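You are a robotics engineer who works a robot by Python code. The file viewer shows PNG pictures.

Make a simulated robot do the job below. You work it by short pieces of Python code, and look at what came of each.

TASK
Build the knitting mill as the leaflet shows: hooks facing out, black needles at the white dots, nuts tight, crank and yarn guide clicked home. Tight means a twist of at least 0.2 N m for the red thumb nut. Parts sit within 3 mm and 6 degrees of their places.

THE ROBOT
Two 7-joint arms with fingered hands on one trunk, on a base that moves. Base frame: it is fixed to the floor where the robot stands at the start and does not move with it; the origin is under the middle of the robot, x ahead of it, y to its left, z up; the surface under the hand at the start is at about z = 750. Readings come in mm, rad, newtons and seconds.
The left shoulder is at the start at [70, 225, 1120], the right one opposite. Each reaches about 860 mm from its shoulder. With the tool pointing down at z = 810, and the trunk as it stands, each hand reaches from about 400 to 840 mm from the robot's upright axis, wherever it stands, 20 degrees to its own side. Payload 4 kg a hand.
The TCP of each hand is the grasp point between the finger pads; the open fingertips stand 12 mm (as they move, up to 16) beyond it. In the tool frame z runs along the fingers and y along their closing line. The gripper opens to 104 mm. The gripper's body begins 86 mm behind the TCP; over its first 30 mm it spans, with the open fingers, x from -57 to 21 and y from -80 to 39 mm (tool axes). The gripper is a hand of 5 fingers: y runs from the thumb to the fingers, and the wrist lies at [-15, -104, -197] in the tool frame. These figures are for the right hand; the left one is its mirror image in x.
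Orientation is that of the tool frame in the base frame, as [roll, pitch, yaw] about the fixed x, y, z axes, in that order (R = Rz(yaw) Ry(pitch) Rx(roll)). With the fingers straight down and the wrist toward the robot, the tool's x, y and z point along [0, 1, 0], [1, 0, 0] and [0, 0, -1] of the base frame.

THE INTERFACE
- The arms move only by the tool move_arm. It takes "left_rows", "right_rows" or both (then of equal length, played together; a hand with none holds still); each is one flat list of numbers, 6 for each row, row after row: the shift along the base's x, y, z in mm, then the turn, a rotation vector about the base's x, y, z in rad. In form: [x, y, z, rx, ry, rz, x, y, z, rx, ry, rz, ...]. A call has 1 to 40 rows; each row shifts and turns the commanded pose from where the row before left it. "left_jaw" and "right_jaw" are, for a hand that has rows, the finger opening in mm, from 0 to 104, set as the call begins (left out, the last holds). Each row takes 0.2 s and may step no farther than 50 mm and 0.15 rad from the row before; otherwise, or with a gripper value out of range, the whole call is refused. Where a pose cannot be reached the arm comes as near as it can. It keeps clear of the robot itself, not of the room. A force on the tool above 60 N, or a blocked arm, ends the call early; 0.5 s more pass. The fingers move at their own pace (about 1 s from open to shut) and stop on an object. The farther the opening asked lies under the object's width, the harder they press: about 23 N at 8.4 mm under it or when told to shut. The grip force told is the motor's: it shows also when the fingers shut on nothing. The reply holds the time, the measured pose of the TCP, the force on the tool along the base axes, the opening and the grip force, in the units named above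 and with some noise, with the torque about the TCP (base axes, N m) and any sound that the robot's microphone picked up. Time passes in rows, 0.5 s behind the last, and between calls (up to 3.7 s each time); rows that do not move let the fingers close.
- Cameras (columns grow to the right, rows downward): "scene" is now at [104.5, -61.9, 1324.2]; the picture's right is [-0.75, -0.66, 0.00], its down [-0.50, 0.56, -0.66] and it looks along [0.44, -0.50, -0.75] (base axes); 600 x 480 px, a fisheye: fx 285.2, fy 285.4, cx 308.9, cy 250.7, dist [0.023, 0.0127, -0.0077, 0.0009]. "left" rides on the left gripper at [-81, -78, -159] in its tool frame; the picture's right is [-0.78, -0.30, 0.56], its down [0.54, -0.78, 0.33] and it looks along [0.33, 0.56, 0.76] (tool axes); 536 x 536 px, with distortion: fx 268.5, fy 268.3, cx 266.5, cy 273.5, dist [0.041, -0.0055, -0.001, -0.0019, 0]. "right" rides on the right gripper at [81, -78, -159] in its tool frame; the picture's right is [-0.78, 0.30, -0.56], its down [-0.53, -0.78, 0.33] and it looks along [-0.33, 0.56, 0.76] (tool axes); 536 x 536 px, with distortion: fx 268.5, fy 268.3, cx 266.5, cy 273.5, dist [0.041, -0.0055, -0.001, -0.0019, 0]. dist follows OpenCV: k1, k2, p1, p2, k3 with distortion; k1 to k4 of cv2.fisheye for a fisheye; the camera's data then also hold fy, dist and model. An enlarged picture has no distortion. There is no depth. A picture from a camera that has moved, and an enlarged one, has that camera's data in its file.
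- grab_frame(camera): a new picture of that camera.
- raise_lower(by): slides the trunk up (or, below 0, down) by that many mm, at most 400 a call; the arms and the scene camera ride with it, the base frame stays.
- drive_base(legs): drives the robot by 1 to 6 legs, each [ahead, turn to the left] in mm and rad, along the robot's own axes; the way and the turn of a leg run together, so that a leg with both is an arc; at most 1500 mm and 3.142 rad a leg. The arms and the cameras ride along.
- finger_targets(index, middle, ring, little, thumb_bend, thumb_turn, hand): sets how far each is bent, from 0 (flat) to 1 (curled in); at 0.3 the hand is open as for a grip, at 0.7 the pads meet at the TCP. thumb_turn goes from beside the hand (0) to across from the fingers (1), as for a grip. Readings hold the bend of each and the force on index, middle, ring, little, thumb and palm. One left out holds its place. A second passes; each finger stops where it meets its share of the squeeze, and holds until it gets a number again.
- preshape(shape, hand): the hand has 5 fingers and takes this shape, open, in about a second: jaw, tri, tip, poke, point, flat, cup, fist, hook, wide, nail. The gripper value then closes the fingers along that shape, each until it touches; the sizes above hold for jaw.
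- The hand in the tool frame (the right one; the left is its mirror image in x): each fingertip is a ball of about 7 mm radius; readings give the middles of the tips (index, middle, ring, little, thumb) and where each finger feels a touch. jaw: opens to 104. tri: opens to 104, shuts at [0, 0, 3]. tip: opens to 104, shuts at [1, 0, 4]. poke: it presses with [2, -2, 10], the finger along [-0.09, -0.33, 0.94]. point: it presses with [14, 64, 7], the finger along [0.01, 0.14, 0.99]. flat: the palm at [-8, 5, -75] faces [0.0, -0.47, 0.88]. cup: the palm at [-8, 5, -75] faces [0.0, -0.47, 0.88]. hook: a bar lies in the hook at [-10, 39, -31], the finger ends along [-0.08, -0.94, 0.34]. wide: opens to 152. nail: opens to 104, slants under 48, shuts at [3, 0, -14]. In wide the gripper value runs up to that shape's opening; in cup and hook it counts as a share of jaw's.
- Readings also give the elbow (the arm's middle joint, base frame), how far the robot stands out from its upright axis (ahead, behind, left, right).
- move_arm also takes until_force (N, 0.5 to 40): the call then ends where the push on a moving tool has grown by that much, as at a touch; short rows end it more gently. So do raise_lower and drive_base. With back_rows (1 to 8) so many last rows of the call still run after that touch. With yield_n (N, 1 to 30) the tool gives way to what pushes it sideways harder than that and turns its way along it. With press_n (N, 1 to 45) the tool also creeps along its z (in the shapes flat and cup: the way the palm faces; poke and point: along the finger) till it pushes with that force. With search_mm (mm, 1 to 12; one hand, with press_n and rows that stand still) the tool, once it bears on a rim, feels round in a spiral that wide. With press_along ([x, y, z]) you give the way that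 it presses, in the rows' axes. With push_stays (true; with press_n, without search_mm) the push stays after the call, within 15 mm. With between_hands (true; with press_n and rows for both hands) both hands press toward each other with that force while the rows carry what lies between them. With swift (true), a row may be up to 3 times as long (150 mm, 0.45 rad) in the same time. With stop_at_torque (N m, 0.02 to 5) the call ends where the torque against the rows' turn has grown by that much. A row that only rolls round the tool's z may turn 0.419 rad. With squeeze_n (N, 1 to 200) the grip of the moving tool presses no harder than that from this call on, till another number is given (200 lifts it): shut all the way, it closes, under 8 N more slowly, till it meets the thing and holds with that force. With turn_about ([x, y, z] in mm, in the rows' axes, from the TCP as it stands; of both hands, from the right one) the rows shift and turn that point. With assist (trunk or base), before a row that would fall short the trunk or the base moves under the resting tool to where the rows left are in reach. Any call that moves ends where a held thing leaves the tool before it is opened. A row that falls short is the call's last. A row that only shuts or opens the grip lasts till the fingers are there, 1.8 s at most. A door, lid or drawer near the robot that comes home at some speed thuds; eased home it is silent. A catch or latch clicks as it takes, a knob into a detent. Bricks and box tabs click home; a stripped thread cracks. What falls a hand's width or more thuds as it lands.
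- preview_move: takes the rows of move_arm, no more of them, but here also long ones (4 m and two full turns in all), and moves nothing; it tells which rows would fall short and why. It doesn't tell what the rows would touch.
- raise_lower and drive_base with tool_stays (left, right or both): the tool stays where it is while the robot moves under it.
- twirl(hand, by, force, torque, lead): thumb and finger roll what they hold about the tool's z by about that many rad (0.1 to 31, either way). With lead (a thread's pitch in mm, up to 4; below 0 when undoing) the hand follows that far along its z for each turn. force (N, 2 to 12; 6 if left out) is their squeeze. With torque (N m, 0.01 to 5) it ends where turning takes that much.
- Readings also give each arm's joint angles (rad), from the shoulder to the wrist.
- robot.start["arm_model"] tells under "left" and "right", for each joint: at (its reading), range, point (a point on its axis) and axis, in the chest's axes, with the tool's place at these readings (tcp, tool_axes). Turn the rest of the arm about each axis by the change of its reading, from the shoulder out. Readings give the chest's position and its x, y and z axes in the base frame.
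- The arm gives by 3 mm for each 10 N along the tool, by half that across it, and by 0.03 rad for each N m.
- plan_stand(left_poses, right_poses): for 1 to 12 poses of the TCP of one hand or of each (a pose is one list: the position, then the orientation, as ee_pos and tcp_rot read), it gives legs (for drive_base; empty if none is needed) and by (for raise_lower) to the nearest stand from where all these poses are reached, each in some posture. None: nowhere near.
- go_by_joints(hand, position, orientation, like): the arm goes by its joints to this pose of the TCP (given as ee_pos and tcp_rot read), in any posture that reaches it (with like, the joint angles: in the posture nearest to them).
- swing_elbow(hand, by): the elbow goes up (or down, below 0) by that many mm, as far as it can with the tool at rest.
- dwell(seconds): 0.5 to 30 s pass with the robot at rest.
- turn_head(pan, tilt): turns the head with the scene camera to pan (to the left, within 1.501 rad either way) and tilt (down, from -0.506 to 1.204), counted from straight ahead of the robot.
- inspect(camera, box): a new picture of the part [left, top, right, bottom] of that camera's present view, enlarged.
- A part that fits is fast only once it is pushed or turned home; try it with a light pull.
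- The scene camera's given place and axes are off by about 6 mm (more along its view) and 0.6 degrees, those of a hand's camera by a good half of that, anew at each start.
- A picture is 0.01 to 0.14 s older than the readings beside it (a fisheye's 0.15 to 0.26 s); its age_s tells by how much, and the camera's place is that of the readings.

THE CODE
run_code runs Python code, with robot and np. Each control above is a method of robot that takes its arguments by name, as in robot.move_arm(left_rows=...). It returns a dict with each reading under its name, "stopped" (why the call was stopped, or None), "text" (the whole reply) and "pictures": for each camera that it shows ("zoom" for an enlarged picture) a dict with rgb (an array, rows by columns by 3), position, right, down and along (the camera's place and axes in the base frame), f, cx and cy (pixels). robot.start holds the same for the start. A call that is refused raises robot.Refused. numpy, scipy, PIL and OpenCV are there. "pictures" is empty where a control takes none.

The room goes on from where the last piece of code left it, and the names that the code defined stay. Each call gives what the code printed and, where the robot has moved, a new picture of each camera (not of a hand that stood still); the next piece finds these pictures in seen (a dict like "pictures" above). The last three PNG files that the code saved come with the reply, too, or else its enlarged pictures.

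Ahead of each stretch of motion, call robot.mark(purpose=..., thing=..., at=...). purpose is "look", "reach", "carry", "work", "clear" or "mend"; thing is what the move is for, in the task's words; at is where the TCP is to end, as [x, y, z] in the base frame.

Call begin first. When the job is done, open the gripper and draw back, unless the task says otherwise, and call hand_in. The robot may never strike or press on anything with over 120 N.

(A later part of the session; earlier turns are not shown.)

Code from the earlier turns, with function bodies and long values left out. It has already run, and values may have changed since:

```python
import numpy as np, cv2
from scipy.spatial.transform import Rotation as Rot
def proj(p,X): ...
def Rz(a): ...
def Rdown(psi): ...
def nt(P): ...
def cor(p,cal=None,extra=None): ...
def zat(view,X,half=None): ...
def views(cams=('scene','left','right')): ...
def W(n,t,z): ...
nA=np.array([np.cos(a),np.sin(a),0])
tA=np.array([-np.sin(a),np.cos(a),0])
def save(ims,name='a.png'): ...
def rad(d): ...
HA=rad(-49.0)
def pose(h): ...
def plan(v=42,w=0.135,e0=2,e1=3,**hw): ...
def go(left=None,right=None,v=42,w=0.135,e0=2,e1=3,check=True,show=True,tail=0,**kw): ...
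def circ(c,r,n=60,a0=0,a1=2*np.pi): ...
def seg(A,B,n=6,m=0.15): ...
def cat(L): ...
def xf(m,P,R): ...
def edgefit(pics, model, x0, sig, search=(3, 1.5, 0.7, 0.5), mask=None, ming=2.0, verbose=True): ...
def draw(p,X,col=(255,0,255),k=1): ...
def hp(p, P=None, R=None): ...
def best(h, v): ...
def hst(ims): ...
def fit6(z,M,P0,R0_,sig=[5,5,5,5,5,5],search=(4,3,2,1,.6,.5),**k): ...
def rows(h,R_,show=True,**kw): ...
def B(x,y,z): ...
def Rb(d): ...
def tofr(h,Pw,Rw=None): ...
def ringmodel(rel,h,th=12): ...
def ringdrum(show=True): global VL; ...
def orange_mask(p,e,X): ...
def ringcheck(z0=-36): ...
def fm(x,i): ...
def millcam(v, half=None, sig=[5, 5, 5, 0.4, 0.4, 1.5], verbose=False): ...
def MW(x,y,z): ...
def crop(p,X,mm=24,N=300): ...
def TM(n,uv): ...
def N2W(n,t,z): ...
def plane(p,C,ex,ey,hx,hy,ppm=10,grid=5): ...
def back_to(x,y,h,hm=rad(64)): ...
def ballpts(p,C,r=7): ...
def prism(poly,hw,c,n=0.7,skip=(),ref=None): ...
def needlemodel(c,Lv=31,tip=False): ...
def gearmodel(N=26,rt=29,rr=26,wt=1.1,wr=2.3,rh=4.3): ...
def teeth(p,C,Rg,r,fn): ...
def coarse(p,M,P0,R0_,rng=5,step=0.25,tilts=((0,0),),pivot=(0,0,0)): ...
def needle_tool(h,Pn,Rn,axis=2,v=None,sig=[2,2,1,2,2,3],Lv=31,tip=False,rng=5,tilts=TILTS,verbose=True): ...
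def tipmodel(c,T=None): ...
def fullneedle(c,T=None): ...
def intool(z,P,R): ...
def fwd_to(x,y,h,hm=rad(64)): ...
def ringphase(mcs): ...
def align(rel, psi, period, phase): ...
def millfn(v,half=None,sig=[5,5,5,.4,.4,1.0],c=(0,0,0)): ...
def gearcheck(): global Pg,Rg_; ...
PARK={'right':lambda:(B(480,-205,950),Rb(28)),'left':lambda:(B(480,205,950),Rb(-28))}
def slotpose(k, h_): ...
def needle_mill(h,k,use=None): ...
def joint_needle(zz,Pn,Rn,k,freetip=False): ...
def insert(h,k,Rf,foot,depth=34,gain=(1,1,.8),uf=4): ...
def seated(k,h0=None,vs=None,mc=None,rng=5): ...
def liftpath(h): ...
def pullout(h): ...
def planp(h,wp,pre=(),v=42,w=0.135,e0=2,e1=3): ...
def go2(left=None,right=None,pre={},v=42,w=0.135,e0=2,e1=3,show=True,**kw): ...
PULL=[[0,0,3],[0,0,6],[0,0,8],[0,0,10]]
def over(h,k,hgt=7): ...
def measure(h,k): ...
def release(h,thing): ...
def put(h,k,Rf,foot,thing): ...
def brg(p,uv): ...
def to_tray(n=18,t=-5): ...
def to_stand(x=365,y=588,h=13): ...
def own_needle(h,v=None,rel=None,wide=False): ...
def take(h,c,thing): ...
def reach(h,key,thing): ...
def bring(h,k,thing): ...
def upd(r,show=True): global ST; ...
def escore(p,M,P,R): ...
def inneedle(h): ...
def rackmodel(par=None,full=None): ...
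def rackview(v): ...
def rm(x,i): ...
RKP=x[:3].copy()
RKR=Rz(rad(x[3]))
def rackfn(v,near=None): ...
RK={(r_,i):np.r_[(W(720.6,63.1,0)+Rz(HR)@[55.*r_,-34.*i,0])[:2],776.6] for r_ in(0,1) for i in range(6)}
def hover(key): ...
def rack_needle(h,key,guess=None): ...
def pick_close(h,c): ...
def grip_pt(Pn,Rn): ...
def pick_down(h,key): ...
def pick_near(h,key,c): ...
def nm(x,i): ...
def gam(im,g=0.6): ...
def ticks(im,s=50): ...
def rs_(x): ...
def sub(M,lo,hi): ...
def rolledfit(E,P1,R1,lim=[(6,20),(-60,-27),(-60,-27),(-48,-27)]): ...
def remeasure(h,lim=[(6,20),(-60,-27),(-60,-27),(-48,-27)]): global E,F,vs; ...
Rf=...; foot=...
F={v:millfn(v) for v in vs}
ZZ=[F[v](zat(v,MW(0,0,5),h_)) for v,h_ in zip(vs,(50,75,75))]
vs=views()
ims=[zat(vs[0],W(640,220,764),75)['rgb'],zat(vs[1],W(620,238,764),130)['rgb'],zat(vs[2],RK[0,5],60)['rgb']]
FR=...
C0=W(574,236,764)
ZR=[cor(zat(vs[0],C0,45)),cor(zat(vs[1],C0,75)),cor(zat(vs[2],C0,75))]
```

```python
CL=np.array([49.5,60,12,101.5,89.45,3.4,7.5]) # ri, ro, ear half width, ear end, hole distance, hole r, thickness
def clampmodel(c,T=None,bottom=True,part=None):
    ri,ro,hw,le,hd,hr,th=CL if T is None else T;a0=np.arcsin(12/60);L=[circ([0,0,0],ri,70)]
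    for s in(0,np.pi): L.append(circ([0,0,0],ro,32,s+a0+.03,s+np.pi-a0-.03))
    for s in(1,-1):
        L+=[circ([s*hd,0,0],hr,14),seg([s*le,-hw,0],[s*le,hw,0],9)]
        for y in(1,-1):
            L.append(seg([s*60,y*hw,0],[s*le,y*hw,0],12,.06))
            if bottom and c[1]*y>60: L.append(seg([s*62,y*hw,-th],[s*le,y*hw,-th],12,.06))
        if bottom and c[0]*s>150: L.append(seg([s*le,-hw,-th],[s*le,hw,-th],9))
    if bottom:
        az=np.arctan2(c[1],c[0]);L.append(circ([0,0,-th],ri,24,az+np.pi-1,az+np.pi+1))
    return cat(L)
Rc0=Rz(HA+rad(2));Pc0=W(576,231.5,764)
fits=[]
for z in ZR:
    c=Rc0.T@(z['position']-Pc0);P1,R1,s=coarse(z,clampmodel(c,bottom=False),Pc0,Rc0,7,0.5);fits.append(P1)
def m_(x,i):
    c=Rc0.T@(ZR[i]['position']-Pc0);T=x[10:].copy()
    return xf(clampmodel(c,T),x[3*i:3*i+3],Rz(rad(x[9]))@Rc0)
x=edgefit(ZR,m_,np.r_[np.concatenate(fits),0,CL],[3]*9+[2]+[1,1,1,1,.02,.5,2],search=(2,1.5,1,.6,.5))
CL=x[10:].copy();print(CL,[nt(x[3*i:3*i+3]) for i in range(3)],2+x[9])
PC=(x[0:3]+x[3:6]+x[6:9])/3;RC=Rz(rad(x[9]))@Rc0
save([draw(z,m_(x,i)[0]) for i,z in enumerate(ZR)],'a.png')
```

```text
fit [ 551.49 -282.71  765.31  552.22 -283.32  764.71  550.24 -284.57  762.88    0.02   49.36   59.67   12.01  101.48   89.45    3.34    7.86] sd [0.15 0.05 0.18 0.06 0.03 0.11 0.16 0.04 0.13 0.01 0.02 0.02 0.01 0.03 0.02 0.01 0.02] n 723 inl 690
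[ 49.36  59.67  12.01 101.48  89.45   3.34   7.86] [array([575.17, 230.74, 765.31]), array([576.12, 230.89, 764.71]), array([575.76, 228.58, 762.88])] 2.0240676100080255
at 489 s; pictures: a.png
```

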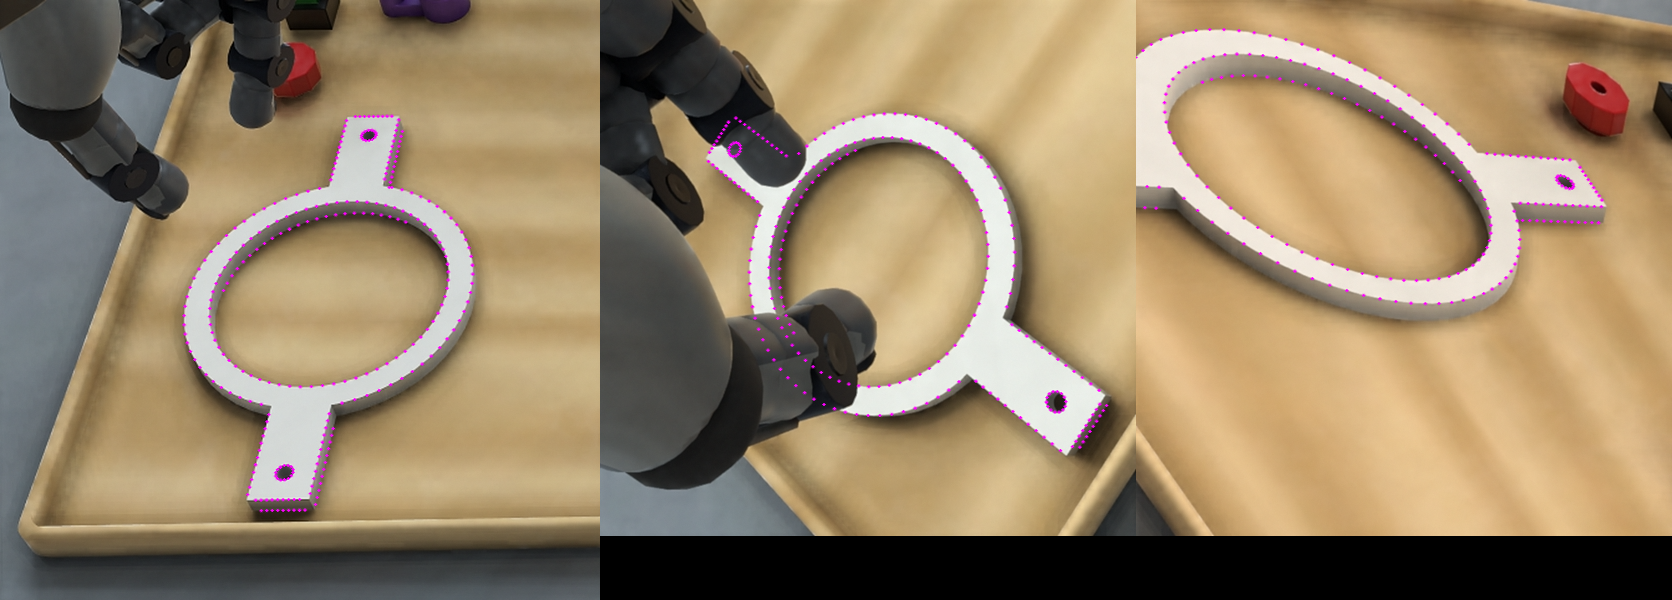

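```python
print(PULL)
for v in vs: print(v,FR[v].Pk-RKP,np.degrees(Rot.from_matrix(RKR.T@FR[v].Rk).as_rotvec()))
print(PC,nt(PC))
yawL=np.arctan2(RC[1,0],RC[0,0])-np.pi/2;GL=PC+RC@[78,0,0];print(GL,np.degrees(yawL))
rw=plan(42,.135,2,3,left=[(GL+[0,0,90],Rdown(yawL)),(GL+[0,0,30],None)],right=hover((0,5)))
print(robot.preview_move(**{h+'_rows':r_.ravel().round(5).tolist() for h,r_ in rw.items()})['text'],len(rw['left']))
```

```text
[[0, 0, 3], [0, 0, 6], [0, 0, 8], [0, 0, 10]]
s141 [ 2.19 -3.42 -1.26] [-0.03  0.02  0.48]
l141 [ 0.76 -3.37 -0.02] [-0.13  0.07  0.32]
r141 [-0.57 -3.67 -0.92] [-0.27 -0.14  0.32]
[ 551.32 -283.53  764.3 ] [575.68 230.07 764.3 ]
[ 604.54 -340.56  764.3 ] -136.97593238999195
every row is in reach
left fingertips at the last pose, as now bent (base frame): [[588.0, -353.0, 790.0], [611.0, -343.0, 841.0], [624.0, -354.0, 849.0], [633.0, -362.0, 856.0], [617.0, -327.0, 791.0]]
right fingertips at the last pose, as now bent (base frame): [[405.0, -627.0, 847.0], [387.0, -621.0, 898.0], [372.0, -630.0, 907.0], [363.0, -637.0, 913.0], [387.0, -609.0, 848.0]] 12
at 489 s; pictures: scene
```

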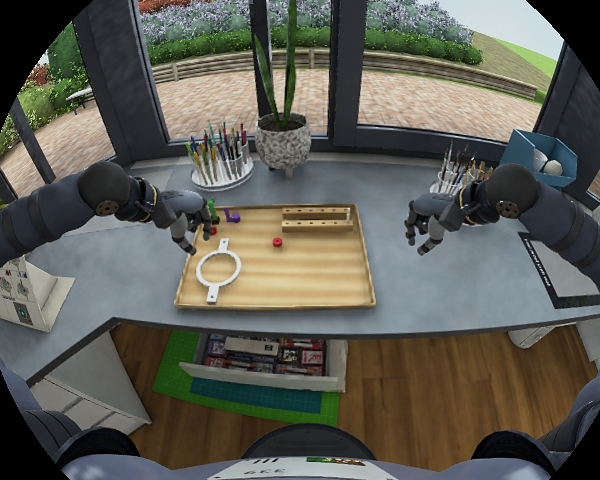

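```python
zr=cor(zat(vs[2],RK[0,5],30));zs=cor(zat(vs[0],RK[0,5],25))
dR=Rz(rad(.35));Pk=np.mean([FR[v].Pk for v in vs],0);Pk[2]=RKP[2]
cand=Pk+dR@(RK[0,5]-RKP);print(cand-RK[0,5])
ims=[np.maximum(draw(z,[RK[0,5]]),0) for z in (zr,zs)];ims=[draw(dict(z,rgb=i),[cand],(0,0,255)) for z,i in zip((zr,zs),ims)]
save(ims,'a.png')
```

```text
[ 1.5  -4.24  0.  ]
at 489 s; pictures: a.png
```

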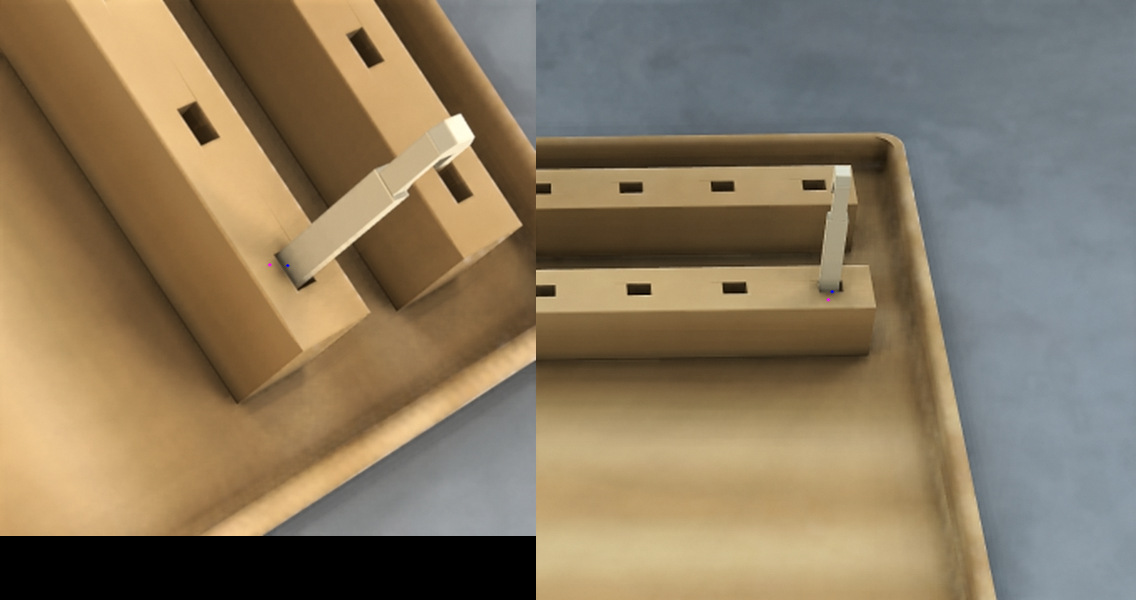

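```python
RK[0,5]=cand
robot.mark(purpose='reach',thing='white clamp ring and white needle',at=(GL+[0,0,3]).tolist())
r=upd(robot.preshape(shape='tri',hand='left'),False)
r=go(left=[(GL+[0,0,95],Rdown(yawL)),(GL+[0,0,32],None)],right=hover((0,5)),left_jaw=40,right_jaw=24)
print(r['left_fingertips'])
vs=views()
P,R=best('left',vs[1]);ZL=[cor(zat(vs[1],PC+RC@[30,0,0],170)),cor(zat(vs[0],PC+RC@[40,0,0],45))]
save([z['rgb'] for z in ZL],'a.png')
```

```text
t=493.2 stopped=None base=[3.6, -16.6, -0.841] chest=[2.4, -15.0, 1120.7]
 left: [603.9, -339.9, 796.4] yaw=-136.8 tilt=0.2 F=[-0.1, -0.1, -0.4] T=[0.01, 0.05, 0.0] gap=40.6 grip=0.1 ff=[0.0, 0.0, 0.1, 0.1, 0.0, 0.1] q=[1.37, 0.55, -1.61, 0.76, 2.22, -1.25, -1.51]
 right: [395.4, -623.8, 850.8] yaw=-47.4 tilt=0.3 F=[-0.7, 0.0, -0.4] T=[-0.01, 0.01, 0.02] gap=24.0 grip=0.1 ff=[0.0, 0.0, 0.0, 0.0, 0.0, 0.0] q=[1.32, 0.38, -1.34, 1.18, 0.84, -1.14, 0.85]
 left joints allow a turn about the tool's z of: [0.349, -0.873] | right joints allow a turn about the tool's z of: [1.222, -1.222]
[[-9.4, 27.4, 4.5], [9.5, 27.3, 4.2], [25.0, -7.5, -55.0], [37.2, -7.9, -61.9], [-0.4, -28.2, 3.0]]
at 493 s; pictures: scene, right, left, a.png
```

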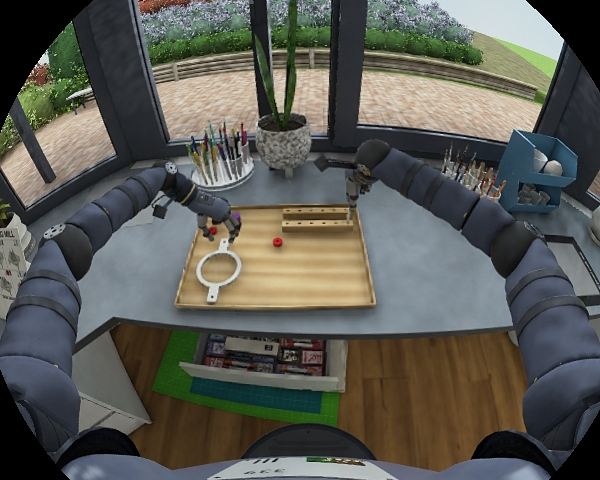

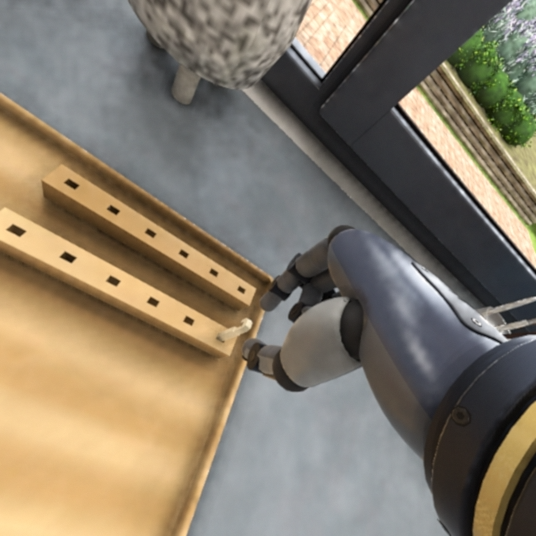

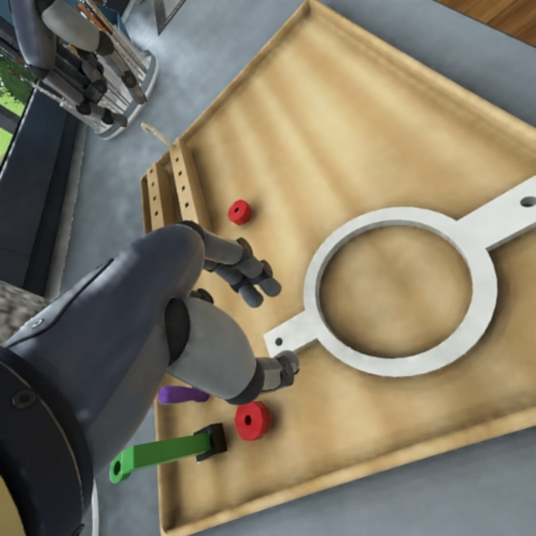

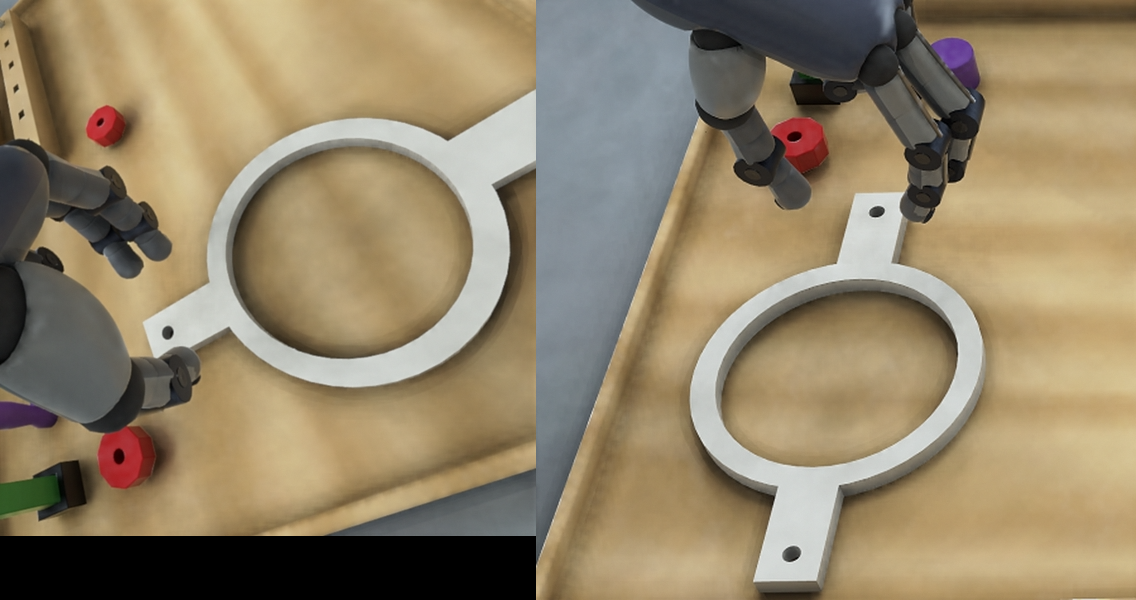

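```python
def inclamp(P0,R0_,v=None,sig=[3,3,3,1,1,1.5],rng=5,tilts=((0,0),),verbose=True):
    v=v or views(('left',))[0];P,R=best('left',v)
    z=hp(zat(v,P+R@(P0+R0_@[20,0,0]),150));M=clampmodel(R0_.T@(z['position']-P0))
    uv=proj(z,xf(M,P0,R0_)[0]);m=(uv>5).all(1)&(uv<530).all(1);M=(M[0][m],M[1][m])
    P1,R1,s=coarse(z,M,P0,R0_,rng,0.5,tilts=tilts,pivot=(79,0,-4))
    P2,R2,im=fit6(z,M,P1,R1,sig=sig,search=(3,2,1,.6,.5),verbose=verbose);return P2,R2,im
P,R=best('left',vs[1]);Pr,Rr,im=inclamp(R.T@(PC-P),R.T@RC,vs[1])
print(Pr,Rr,'world',P+R@Pr,PC,'tilt',R@Rr[:,2]);print('grip point in tool',Pr+Rr@[79,0,0])
save([im],'a.png')
```

```text
fit [-73.58  -1.04  32.01   0.03  -0.12  -0.03] sd [0.02 0.01 0.04 0.04 0.04 0.02] n 225 inl 203
[-73.58  -1.04  32.01] [[ 1.  0.  0.]
 [ 0. -1. -0.]
 [ 0.  0. -1.]] world [ 553.95 -284.48  764.64] [ 551.32 -283.53  764.3 ] tilt [ 0. -0.  1.]
grip point in tool [ 5.42 -0.77 32.06]
at 493 s; pictures: a.png
```

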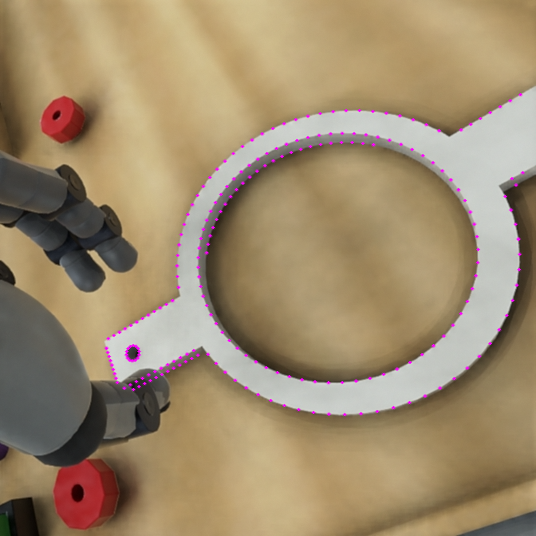

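```python
P,R=pose('left');d=R@np.array([4.4,-.4,0]);rv=R@np.array([-.03,0,0])
r=rows('left',[[*(d*.5+[0,0,-6]),*(rv/2)],[*(d*.5+[0,0,-8]),*(rv/2)],[0,0,-6],[0,0,-3.5],[0,0,-2],[0,0,-1.5],[0,0,-1.2],[0,0,-1],[0,0,-1],[0,0,-1],[0,0,-1]],jaw=34,until_force=3)
print(P[2]-r['left_ee_pos'][2],r['left_fingertips'],r['left_touch'])
Pr,Rr,im=inclamp(np.array([-78,-.4,3.]),Rot.from_rotvec([.03,0,0]).as_matrix()@Rr);print('grip point in tool',Pr+Rr@[78,0,0],Rr)
c,ims=pick_down('right',(0,5))
save([im]+ims,'a.png')
```

```text
NOTE: stopped in row 11 (left hand): the force on the tool changed by as much as was asked; the commanded pose now lies on the row's line, as far along as the tool got
t=496.2 stopped=stopped in row 11 (left hand): the force on the tool changed by as much as was asked; the commanded pose now lies on the row's line, as far along as the tool got base=[3.6, -16.6, -0.841] chest=[2.1, -14.9, 1120.7]
 left: [606.7, -342.7, 768.3] yaw=-136.9 tilt=1.2 F=[0.0, -0.3, 2.6] T=[0.05, -0.02, 0.03] gap=35.3 grip=0.0 ff=[0.0, 0.0, 0.0, 0.1, 0.8, 0.1] q=[1.31, 0.49, -1.57, 0.62, 2.23, -1.27, -1.61]
 left joints allow a turn about the tool's z of: [0.175, -0.873] | stopped in row 11 (left hand): the force on the tool changed by as much as was asked; the commanded pose now lies on the row's line, as far along as the tool got
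28.100000000000023 [[-8.7, 22.4, 3.7], [9.2, 23.2, 4.8], [25.3, -7.4, -56.0], [37.2, -7.9, -61.9], [-0.3, -25.0, 3.4]] [None, None, None, None, [-4.3, -28.4, 11.9]]
fit [-77.52  -0.86   3.46  -0.3    0.17  -0.05] sd [0.02 0.01 0.03 0.04 0.03 0.02] n 211 inl 196
grip point in tool [ 0.48 -0.66  3.28] [[ 1.    0.   -0.  ]
 [ 0.   -1.    0.02]
 [-0.   -0.02 -1.  ]]
seen at [ 1.82  0.96 39.52] expected [ 0.62 -0.34 39.53] lean [-0.3   1.42 -4.05]
at grip height [0.57 0.2  4.23] F [0.3, 0.2, -0.1] [0.0, 0.0, 0.1, 0.0, 0.0, 0.0]
at 498 s; pictures: scene, right, left, a.png
```

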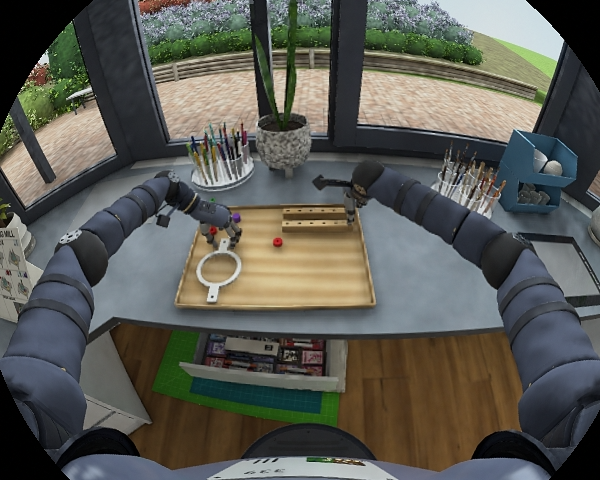

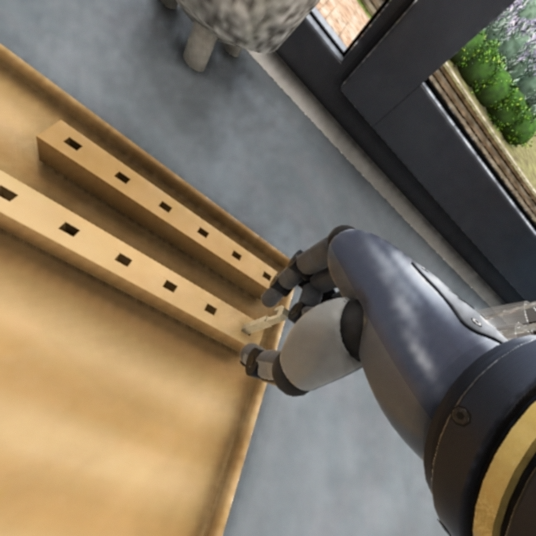

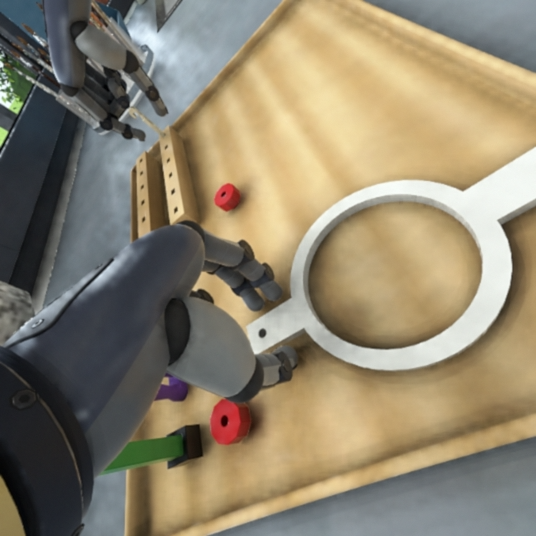

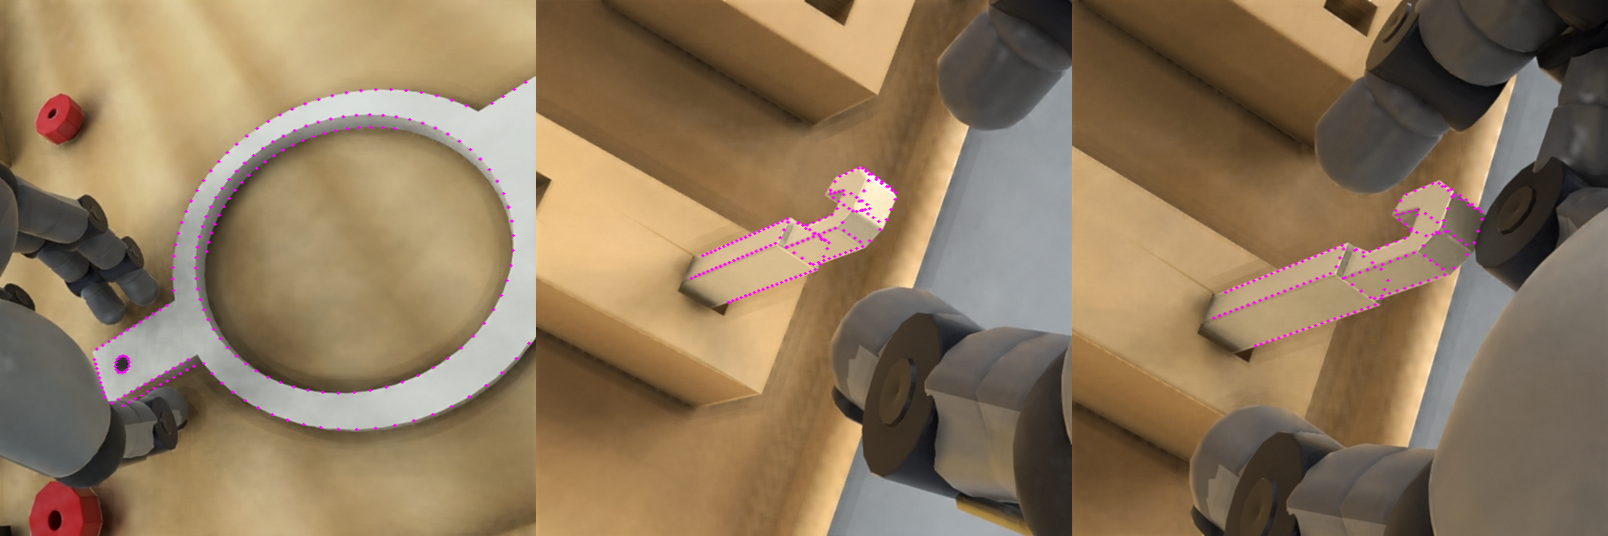

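```python
r=rows('left',[[0,0,0]]*4,jaw=0,squeeze_n=20,press_n=4)
print(r['left_fingertips'],r['left_touch'])
Pr,Rr,im=inclamp(Pr,Rr);print('grip point in tool',Pr+Rr@[78,0,0],Rr)
vs=views();save([im,zat(vs[0],pose('left')[0],20)['rgb'],zat(vs[1],pose('left')[0],45)['rgb']],'a.png')
```

```text
t=500.3 stopped=None base=[3.6, -16.6, -0.843] chest=[3.2, -15.4, 1120.7]
 left: [607.4, -343.5, 767.8] yaw=-136.9 tilt=1.4 F=[-0.4, 1.1, 4.0] T=[0.05, -0.01, 0.02] gap=17.4 grip=6.8 ff=[3.0, 2.3, 0.0, 0.0, 5.1, 0.0] q=[1.31, 0.49, -1.57, 0.62, 2.23, -1.27, -1.61]
 left joints allow a turn about the tool's z of: [0.175, -0.873]
[[-9.2, 15.8, 3.7], [9.0, 16.0, 3.3], [24.5, -5.5, -61.2], [37.3, -6.8, -66.8], [0.3, -19.3, 3.0]] [[-8.8, 9.7, 5.8], [8.9, 10.9, 4.7], None, None, [0.1, -14.3, 5.1]]
fit [-77.89  -1.99   3.98   0.12  -0.13  -0.5 ] sd [0.02 0.01 0.03 0.04 0.04 0.02] n 199 inl 179
grip point in tool [ 0.11 -2.48  3.99] [[ 1.   -0.01  0.  ]
 [-0.01 -1.    0.02]
 [ 0.   -0.02 -1.  ]]
at 500 s; pictures: scene, left, a.png
```

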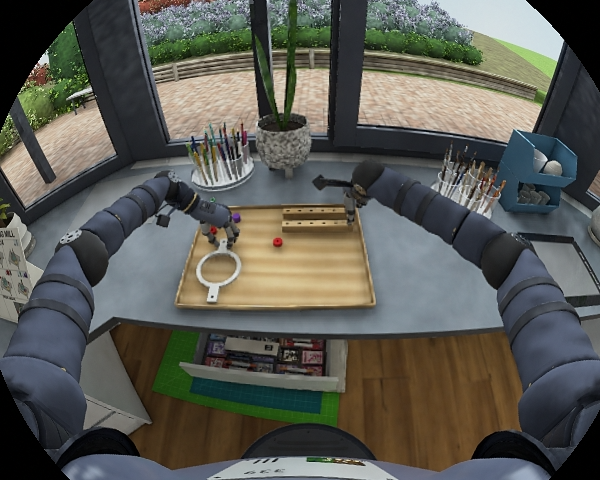

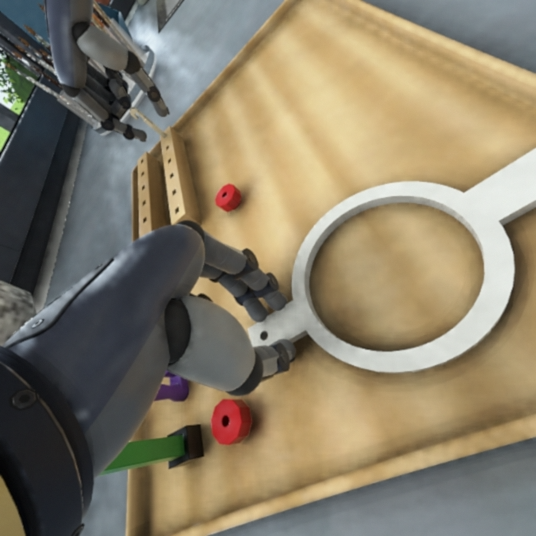

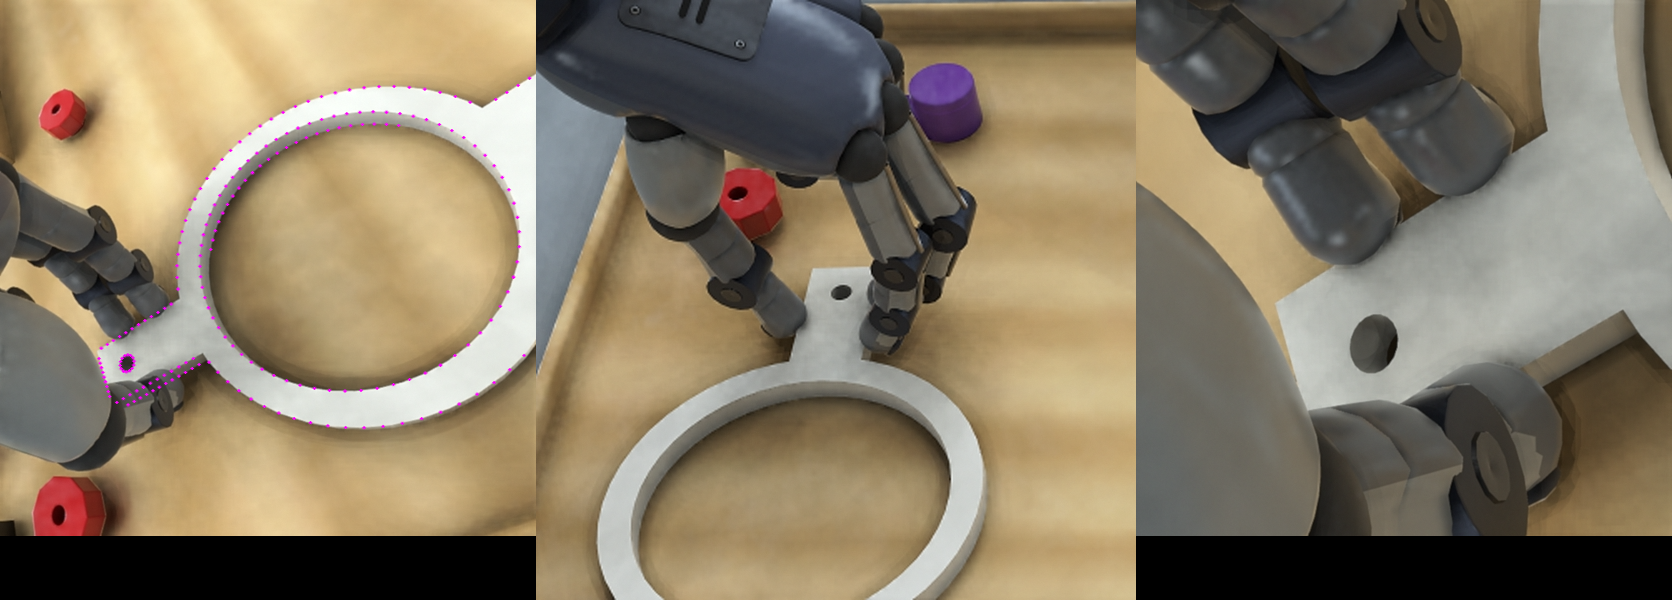

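```python
robot.mark(purpose='carry',thing='white clamp ring',at=PARK['left']()[0].tolist())
r=rows('left',[[0,0,0.7],[0,0,0.7],[0,0,1],[0,0,1.5],[0,0,1.5]],jaw=0,squeeze_n=20)
print(r['left_fingertips'],r['left_touch'])
Pr,Rr,im=inclamp(Pr,Rr,sig=[3,3,3,2,3,2],tilts=[(0,a) for a in(-2,-1,0,1,2)]);print('grip point in tool',Pr+Rr@[78,0,0],Rr)
vs=views();save([im,zat(vs[0],pose('left')[0],20)['rgb'],zat(vs[1],pose('left')[0],45)['rgb']],'a.png')
```

```text
t=501.8 stopped=None base=[3.6, -16.6, -0.841] chest=[3.6, -15.6, 1120.7]
 left: [606.2, -342.6, 773.4] yaw=-136.9 tilt=1.4 F=[0.2, -0.3, 1.4] T=[0.04, 0.0, 0.0] gap=15.7 grip=8.0 ff=[2.3, 1.1, 0.0, 0.0, 2.6, 0.0] q=[1.31, 0.5, -1.56, 0.64, 2.22, -1.27, -1.59]
 left joints allow a turn about the tool's z of: [0.175, -0.873]
[[-8.3, 10.5, 3.0], [9.4, 13.4, 2.9], [25.0, -5.5, -59.3], [35.3, -9.0, -65.7], [-0.7, -13.3, 1.9]] [[-9.8, 9.6, 9.9], [3.2, 9.5, 10.1], None, None, [3.8, -13.8, 9.0]]
fit [-77.46  -2.11   8.5   -0.06  -1.87   0.37] sd [0.02 0.01 0.04 0.04 0.04 0.02] n 202 inl 171
grip point in tool [ 0.54 -2.03  8.33] [[ 1.    0.   -0.  ]
 [ 0.   -1.    0.02]
 [-0.   -0.02 -1.  ]]
at 502 s; pictures: scene, left, a.png
```

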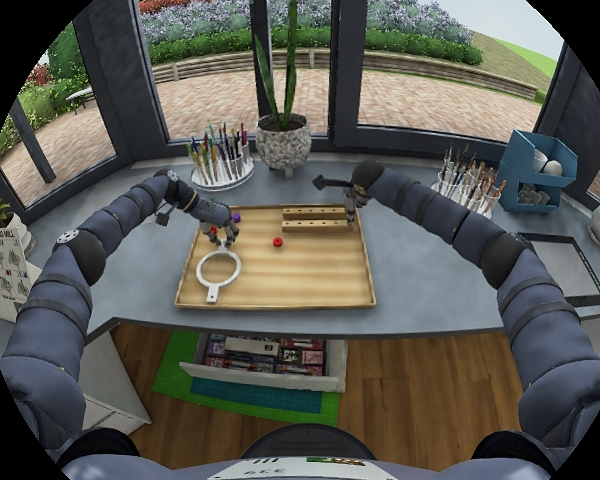

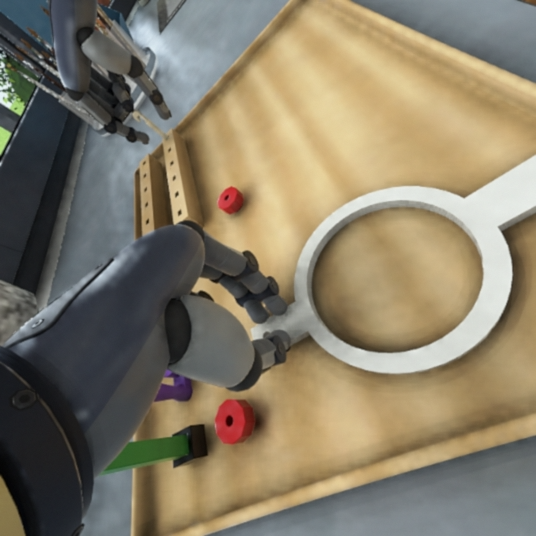

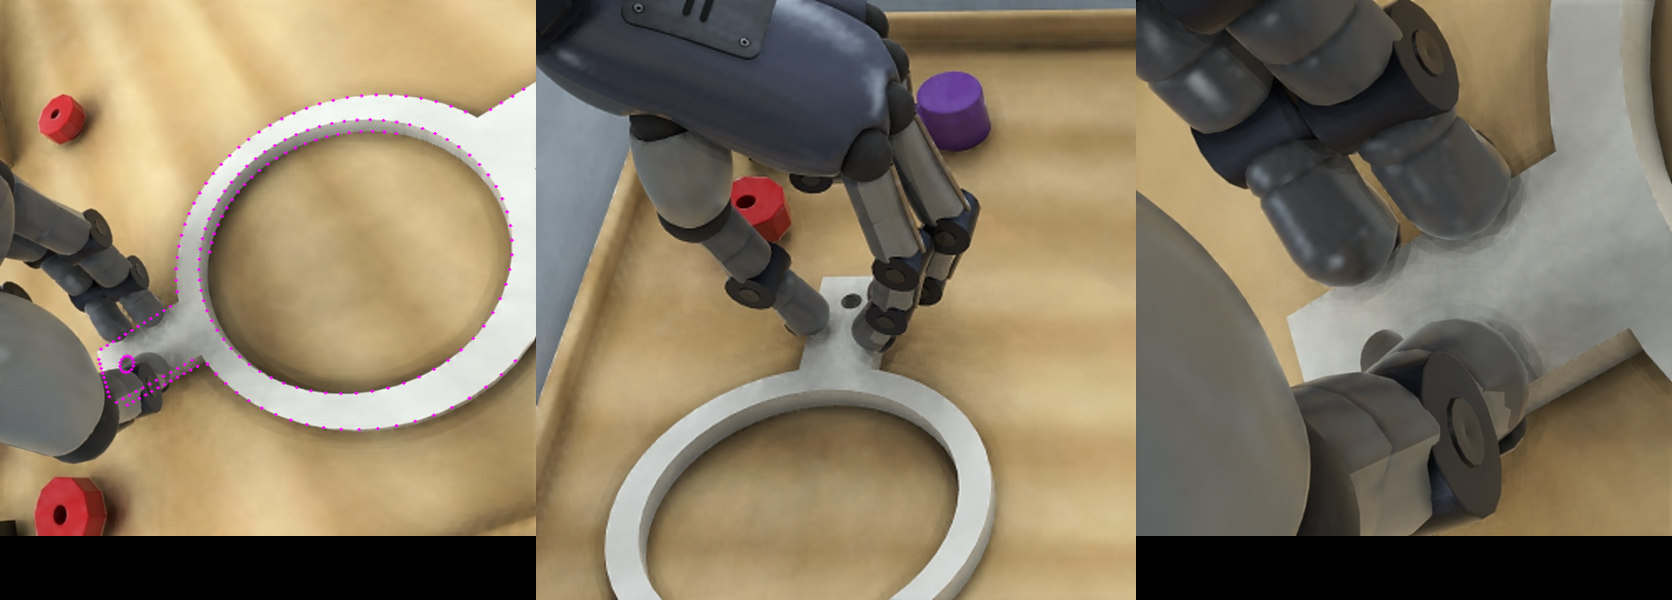

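```python
P,R=best('left',vs[1]);PC=P+R@Pr;X=R@Rr[:,0];RC=Rz(np.arctan2(X[1],X[0]));PC[2]=764.4;print(PC,nt(PC),np.degrees(np.arctan2(X[1],X[0])))
yawW=np.arctan2(X[1],X[0])-np.pi/2+rad(15)
robot.mark(purpose='mend',thing='white clamp ring',at=PC.tolist())
P,R=pose('left')
r=go2(left=[(P+[0,0,24],None,10),(PC+[0,0,36],Rdown(yawW))],pre={'left':[[0,0,1.5]]},left_jaw=40,v=30,show=False)
r=upd(robot.preshape(shape='wide',hand='left'));print(r['left_fingertips'])
Pr,Rr,im=inclamp(pose('left')[1].T@(PC-pose('left')[0]),pose('left')[1].T@RC)
vs=views();save([im,zat(vs[0],pose('left')[0],60)['rgb']],'a.png')
```

```text
[ 555.04 -283.77  764.4 ] [578.3  232.73 764.4 ] -46.901255429587096
t=504.7 stopped=None base=[3.6, -16.6, -0.841] chest=[3.2, -15.0, 1119.9]
 left: [555.9, -284.8, 798.8] yaw=-122.0 tilt=0.5 F=[0.0, 0.0, 0.5] T=[0.01, 0.02, -0.05] gap=148.7 grip=0.1 ff=[0.1, 0.1, 0.1, 0.0, 0.0, 0.0] q=[1.39, 0.9, -1.68, 1.42, 2.06, -0.88, -1.03]
 right: [398.1, -622.2, 805.4] yaw=-47.3 tilt=0.4 F=[-0.1, 1.0, -0.4] T=[-0.01, 0.0, -0.01] gap=31.4 grip=0.0 ff=[0.0, 0.0, 0.0, 0.0, 0.0, 0.1] q=[1.25, 0.36, -1.36, 1.12, 0.78, -1.07, 0.86]
[[-5.6, 81.7, -14.1], [11.1, 81.5, -11.8], [28.4, 76.1, -12.1], [46.7, 69.4, -27.8], [1.3, -81.9, -15.3]]
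fit [-1.5  -0.69 34.53 -0.14 -0.1   0.68] sd [0.02 0.02 0.04 0.04 0.04 0.02] n 182 inl 165
at 505 s; pictures: scene, left, a.png
```

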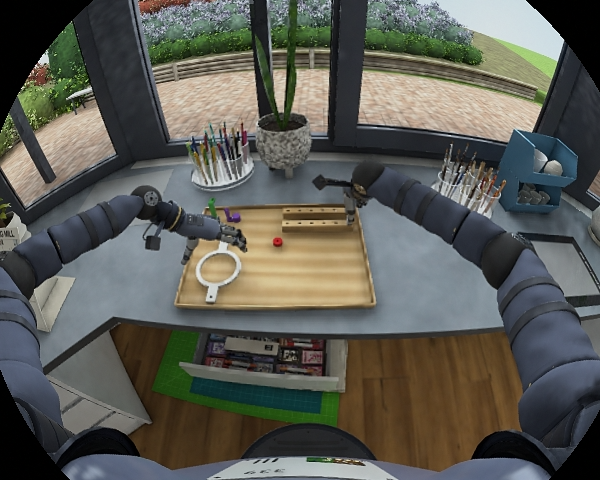

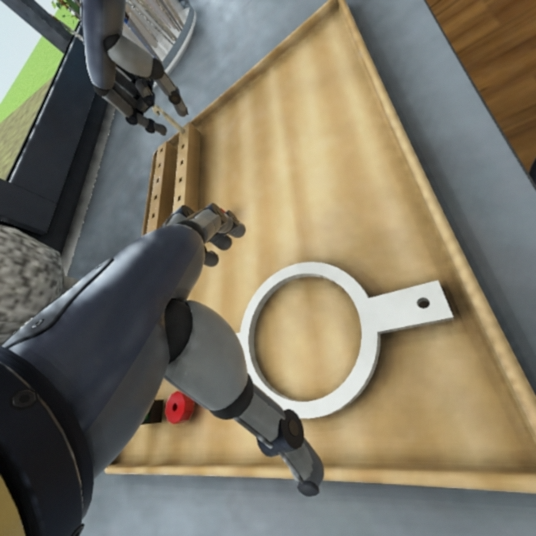

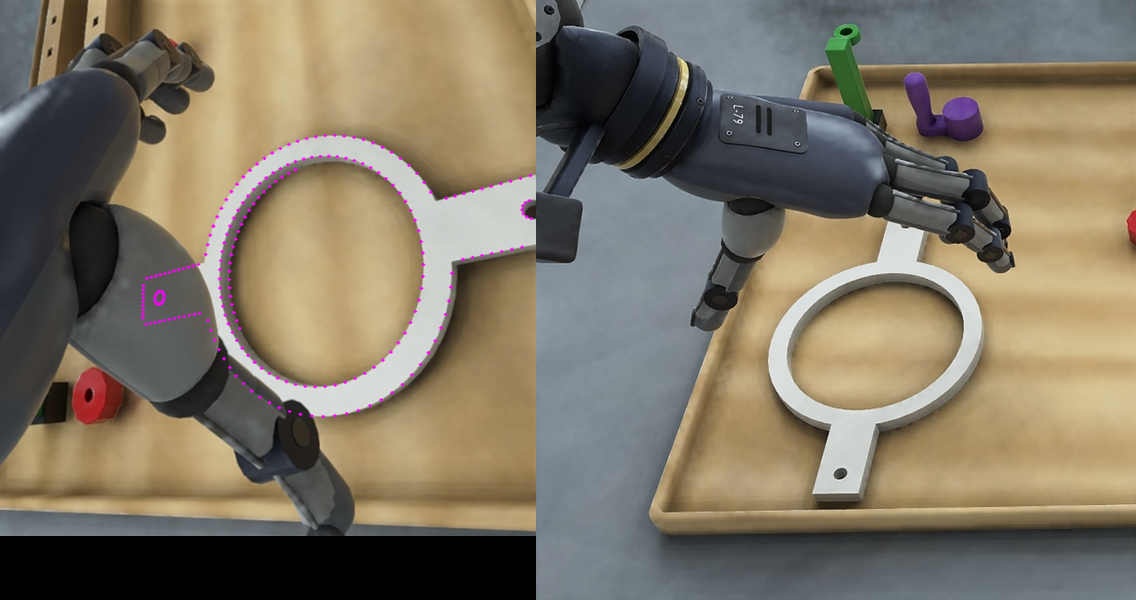

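```python
P,R=pose('left');d=R@np.array([Pr[0]-4,Pr[1]+0.3,0])
r=rows('left',[d*.5+[0,0,-7],d*.5+[0,0,-10],[0,0,-6]],jaw=129)
print(r['left_fingertips'])
Pr,Rr,im=inclamp(np.array([4,-.3,Pr[2]-23]),Rr)
vs=views();save([im,zat(vs[0],pose('left')[0],45)['rgb'],zat(vs[2],pose('left')[0],70)['rgb']],'a.png')
```

```text
t=505.8 stopped=None base=[3.6, -16.6, -0.841] chest=[3.2, -15.0, 1119.9]
 left: [550.0, -280.2, 775.4] yaw=-122.0 tilt=0.5 F=[0.4, -0.5, -0.5] T=[-0.02, 0.01, 0.03] gap=134.6 grip=1.9 ff=[0.0, 0.0, 0.0, 0.0, 0.0, 0.0] q=[1.34, 0.9, -1.67, 1.42, 2.05, -0.84, -1.04]
 left joints allow a turn about the tool's z of: [2.094, -0.349]
[[-5.7, 71.4, -5.2], [11.5, 71.6, -4.1], [27.3, 71.9, -8.5], [43.7, 68.3, -28.9], [0.0, -74.0, -6.5]]
fit [ 5.07 -0.06 12.52 -0.04 -0.02  0.03] sd [0.03 0.04 0.1  0.07 0.04 0.02] n 149 inl 117
at 506 s; pictures: scene, left, a.png
```

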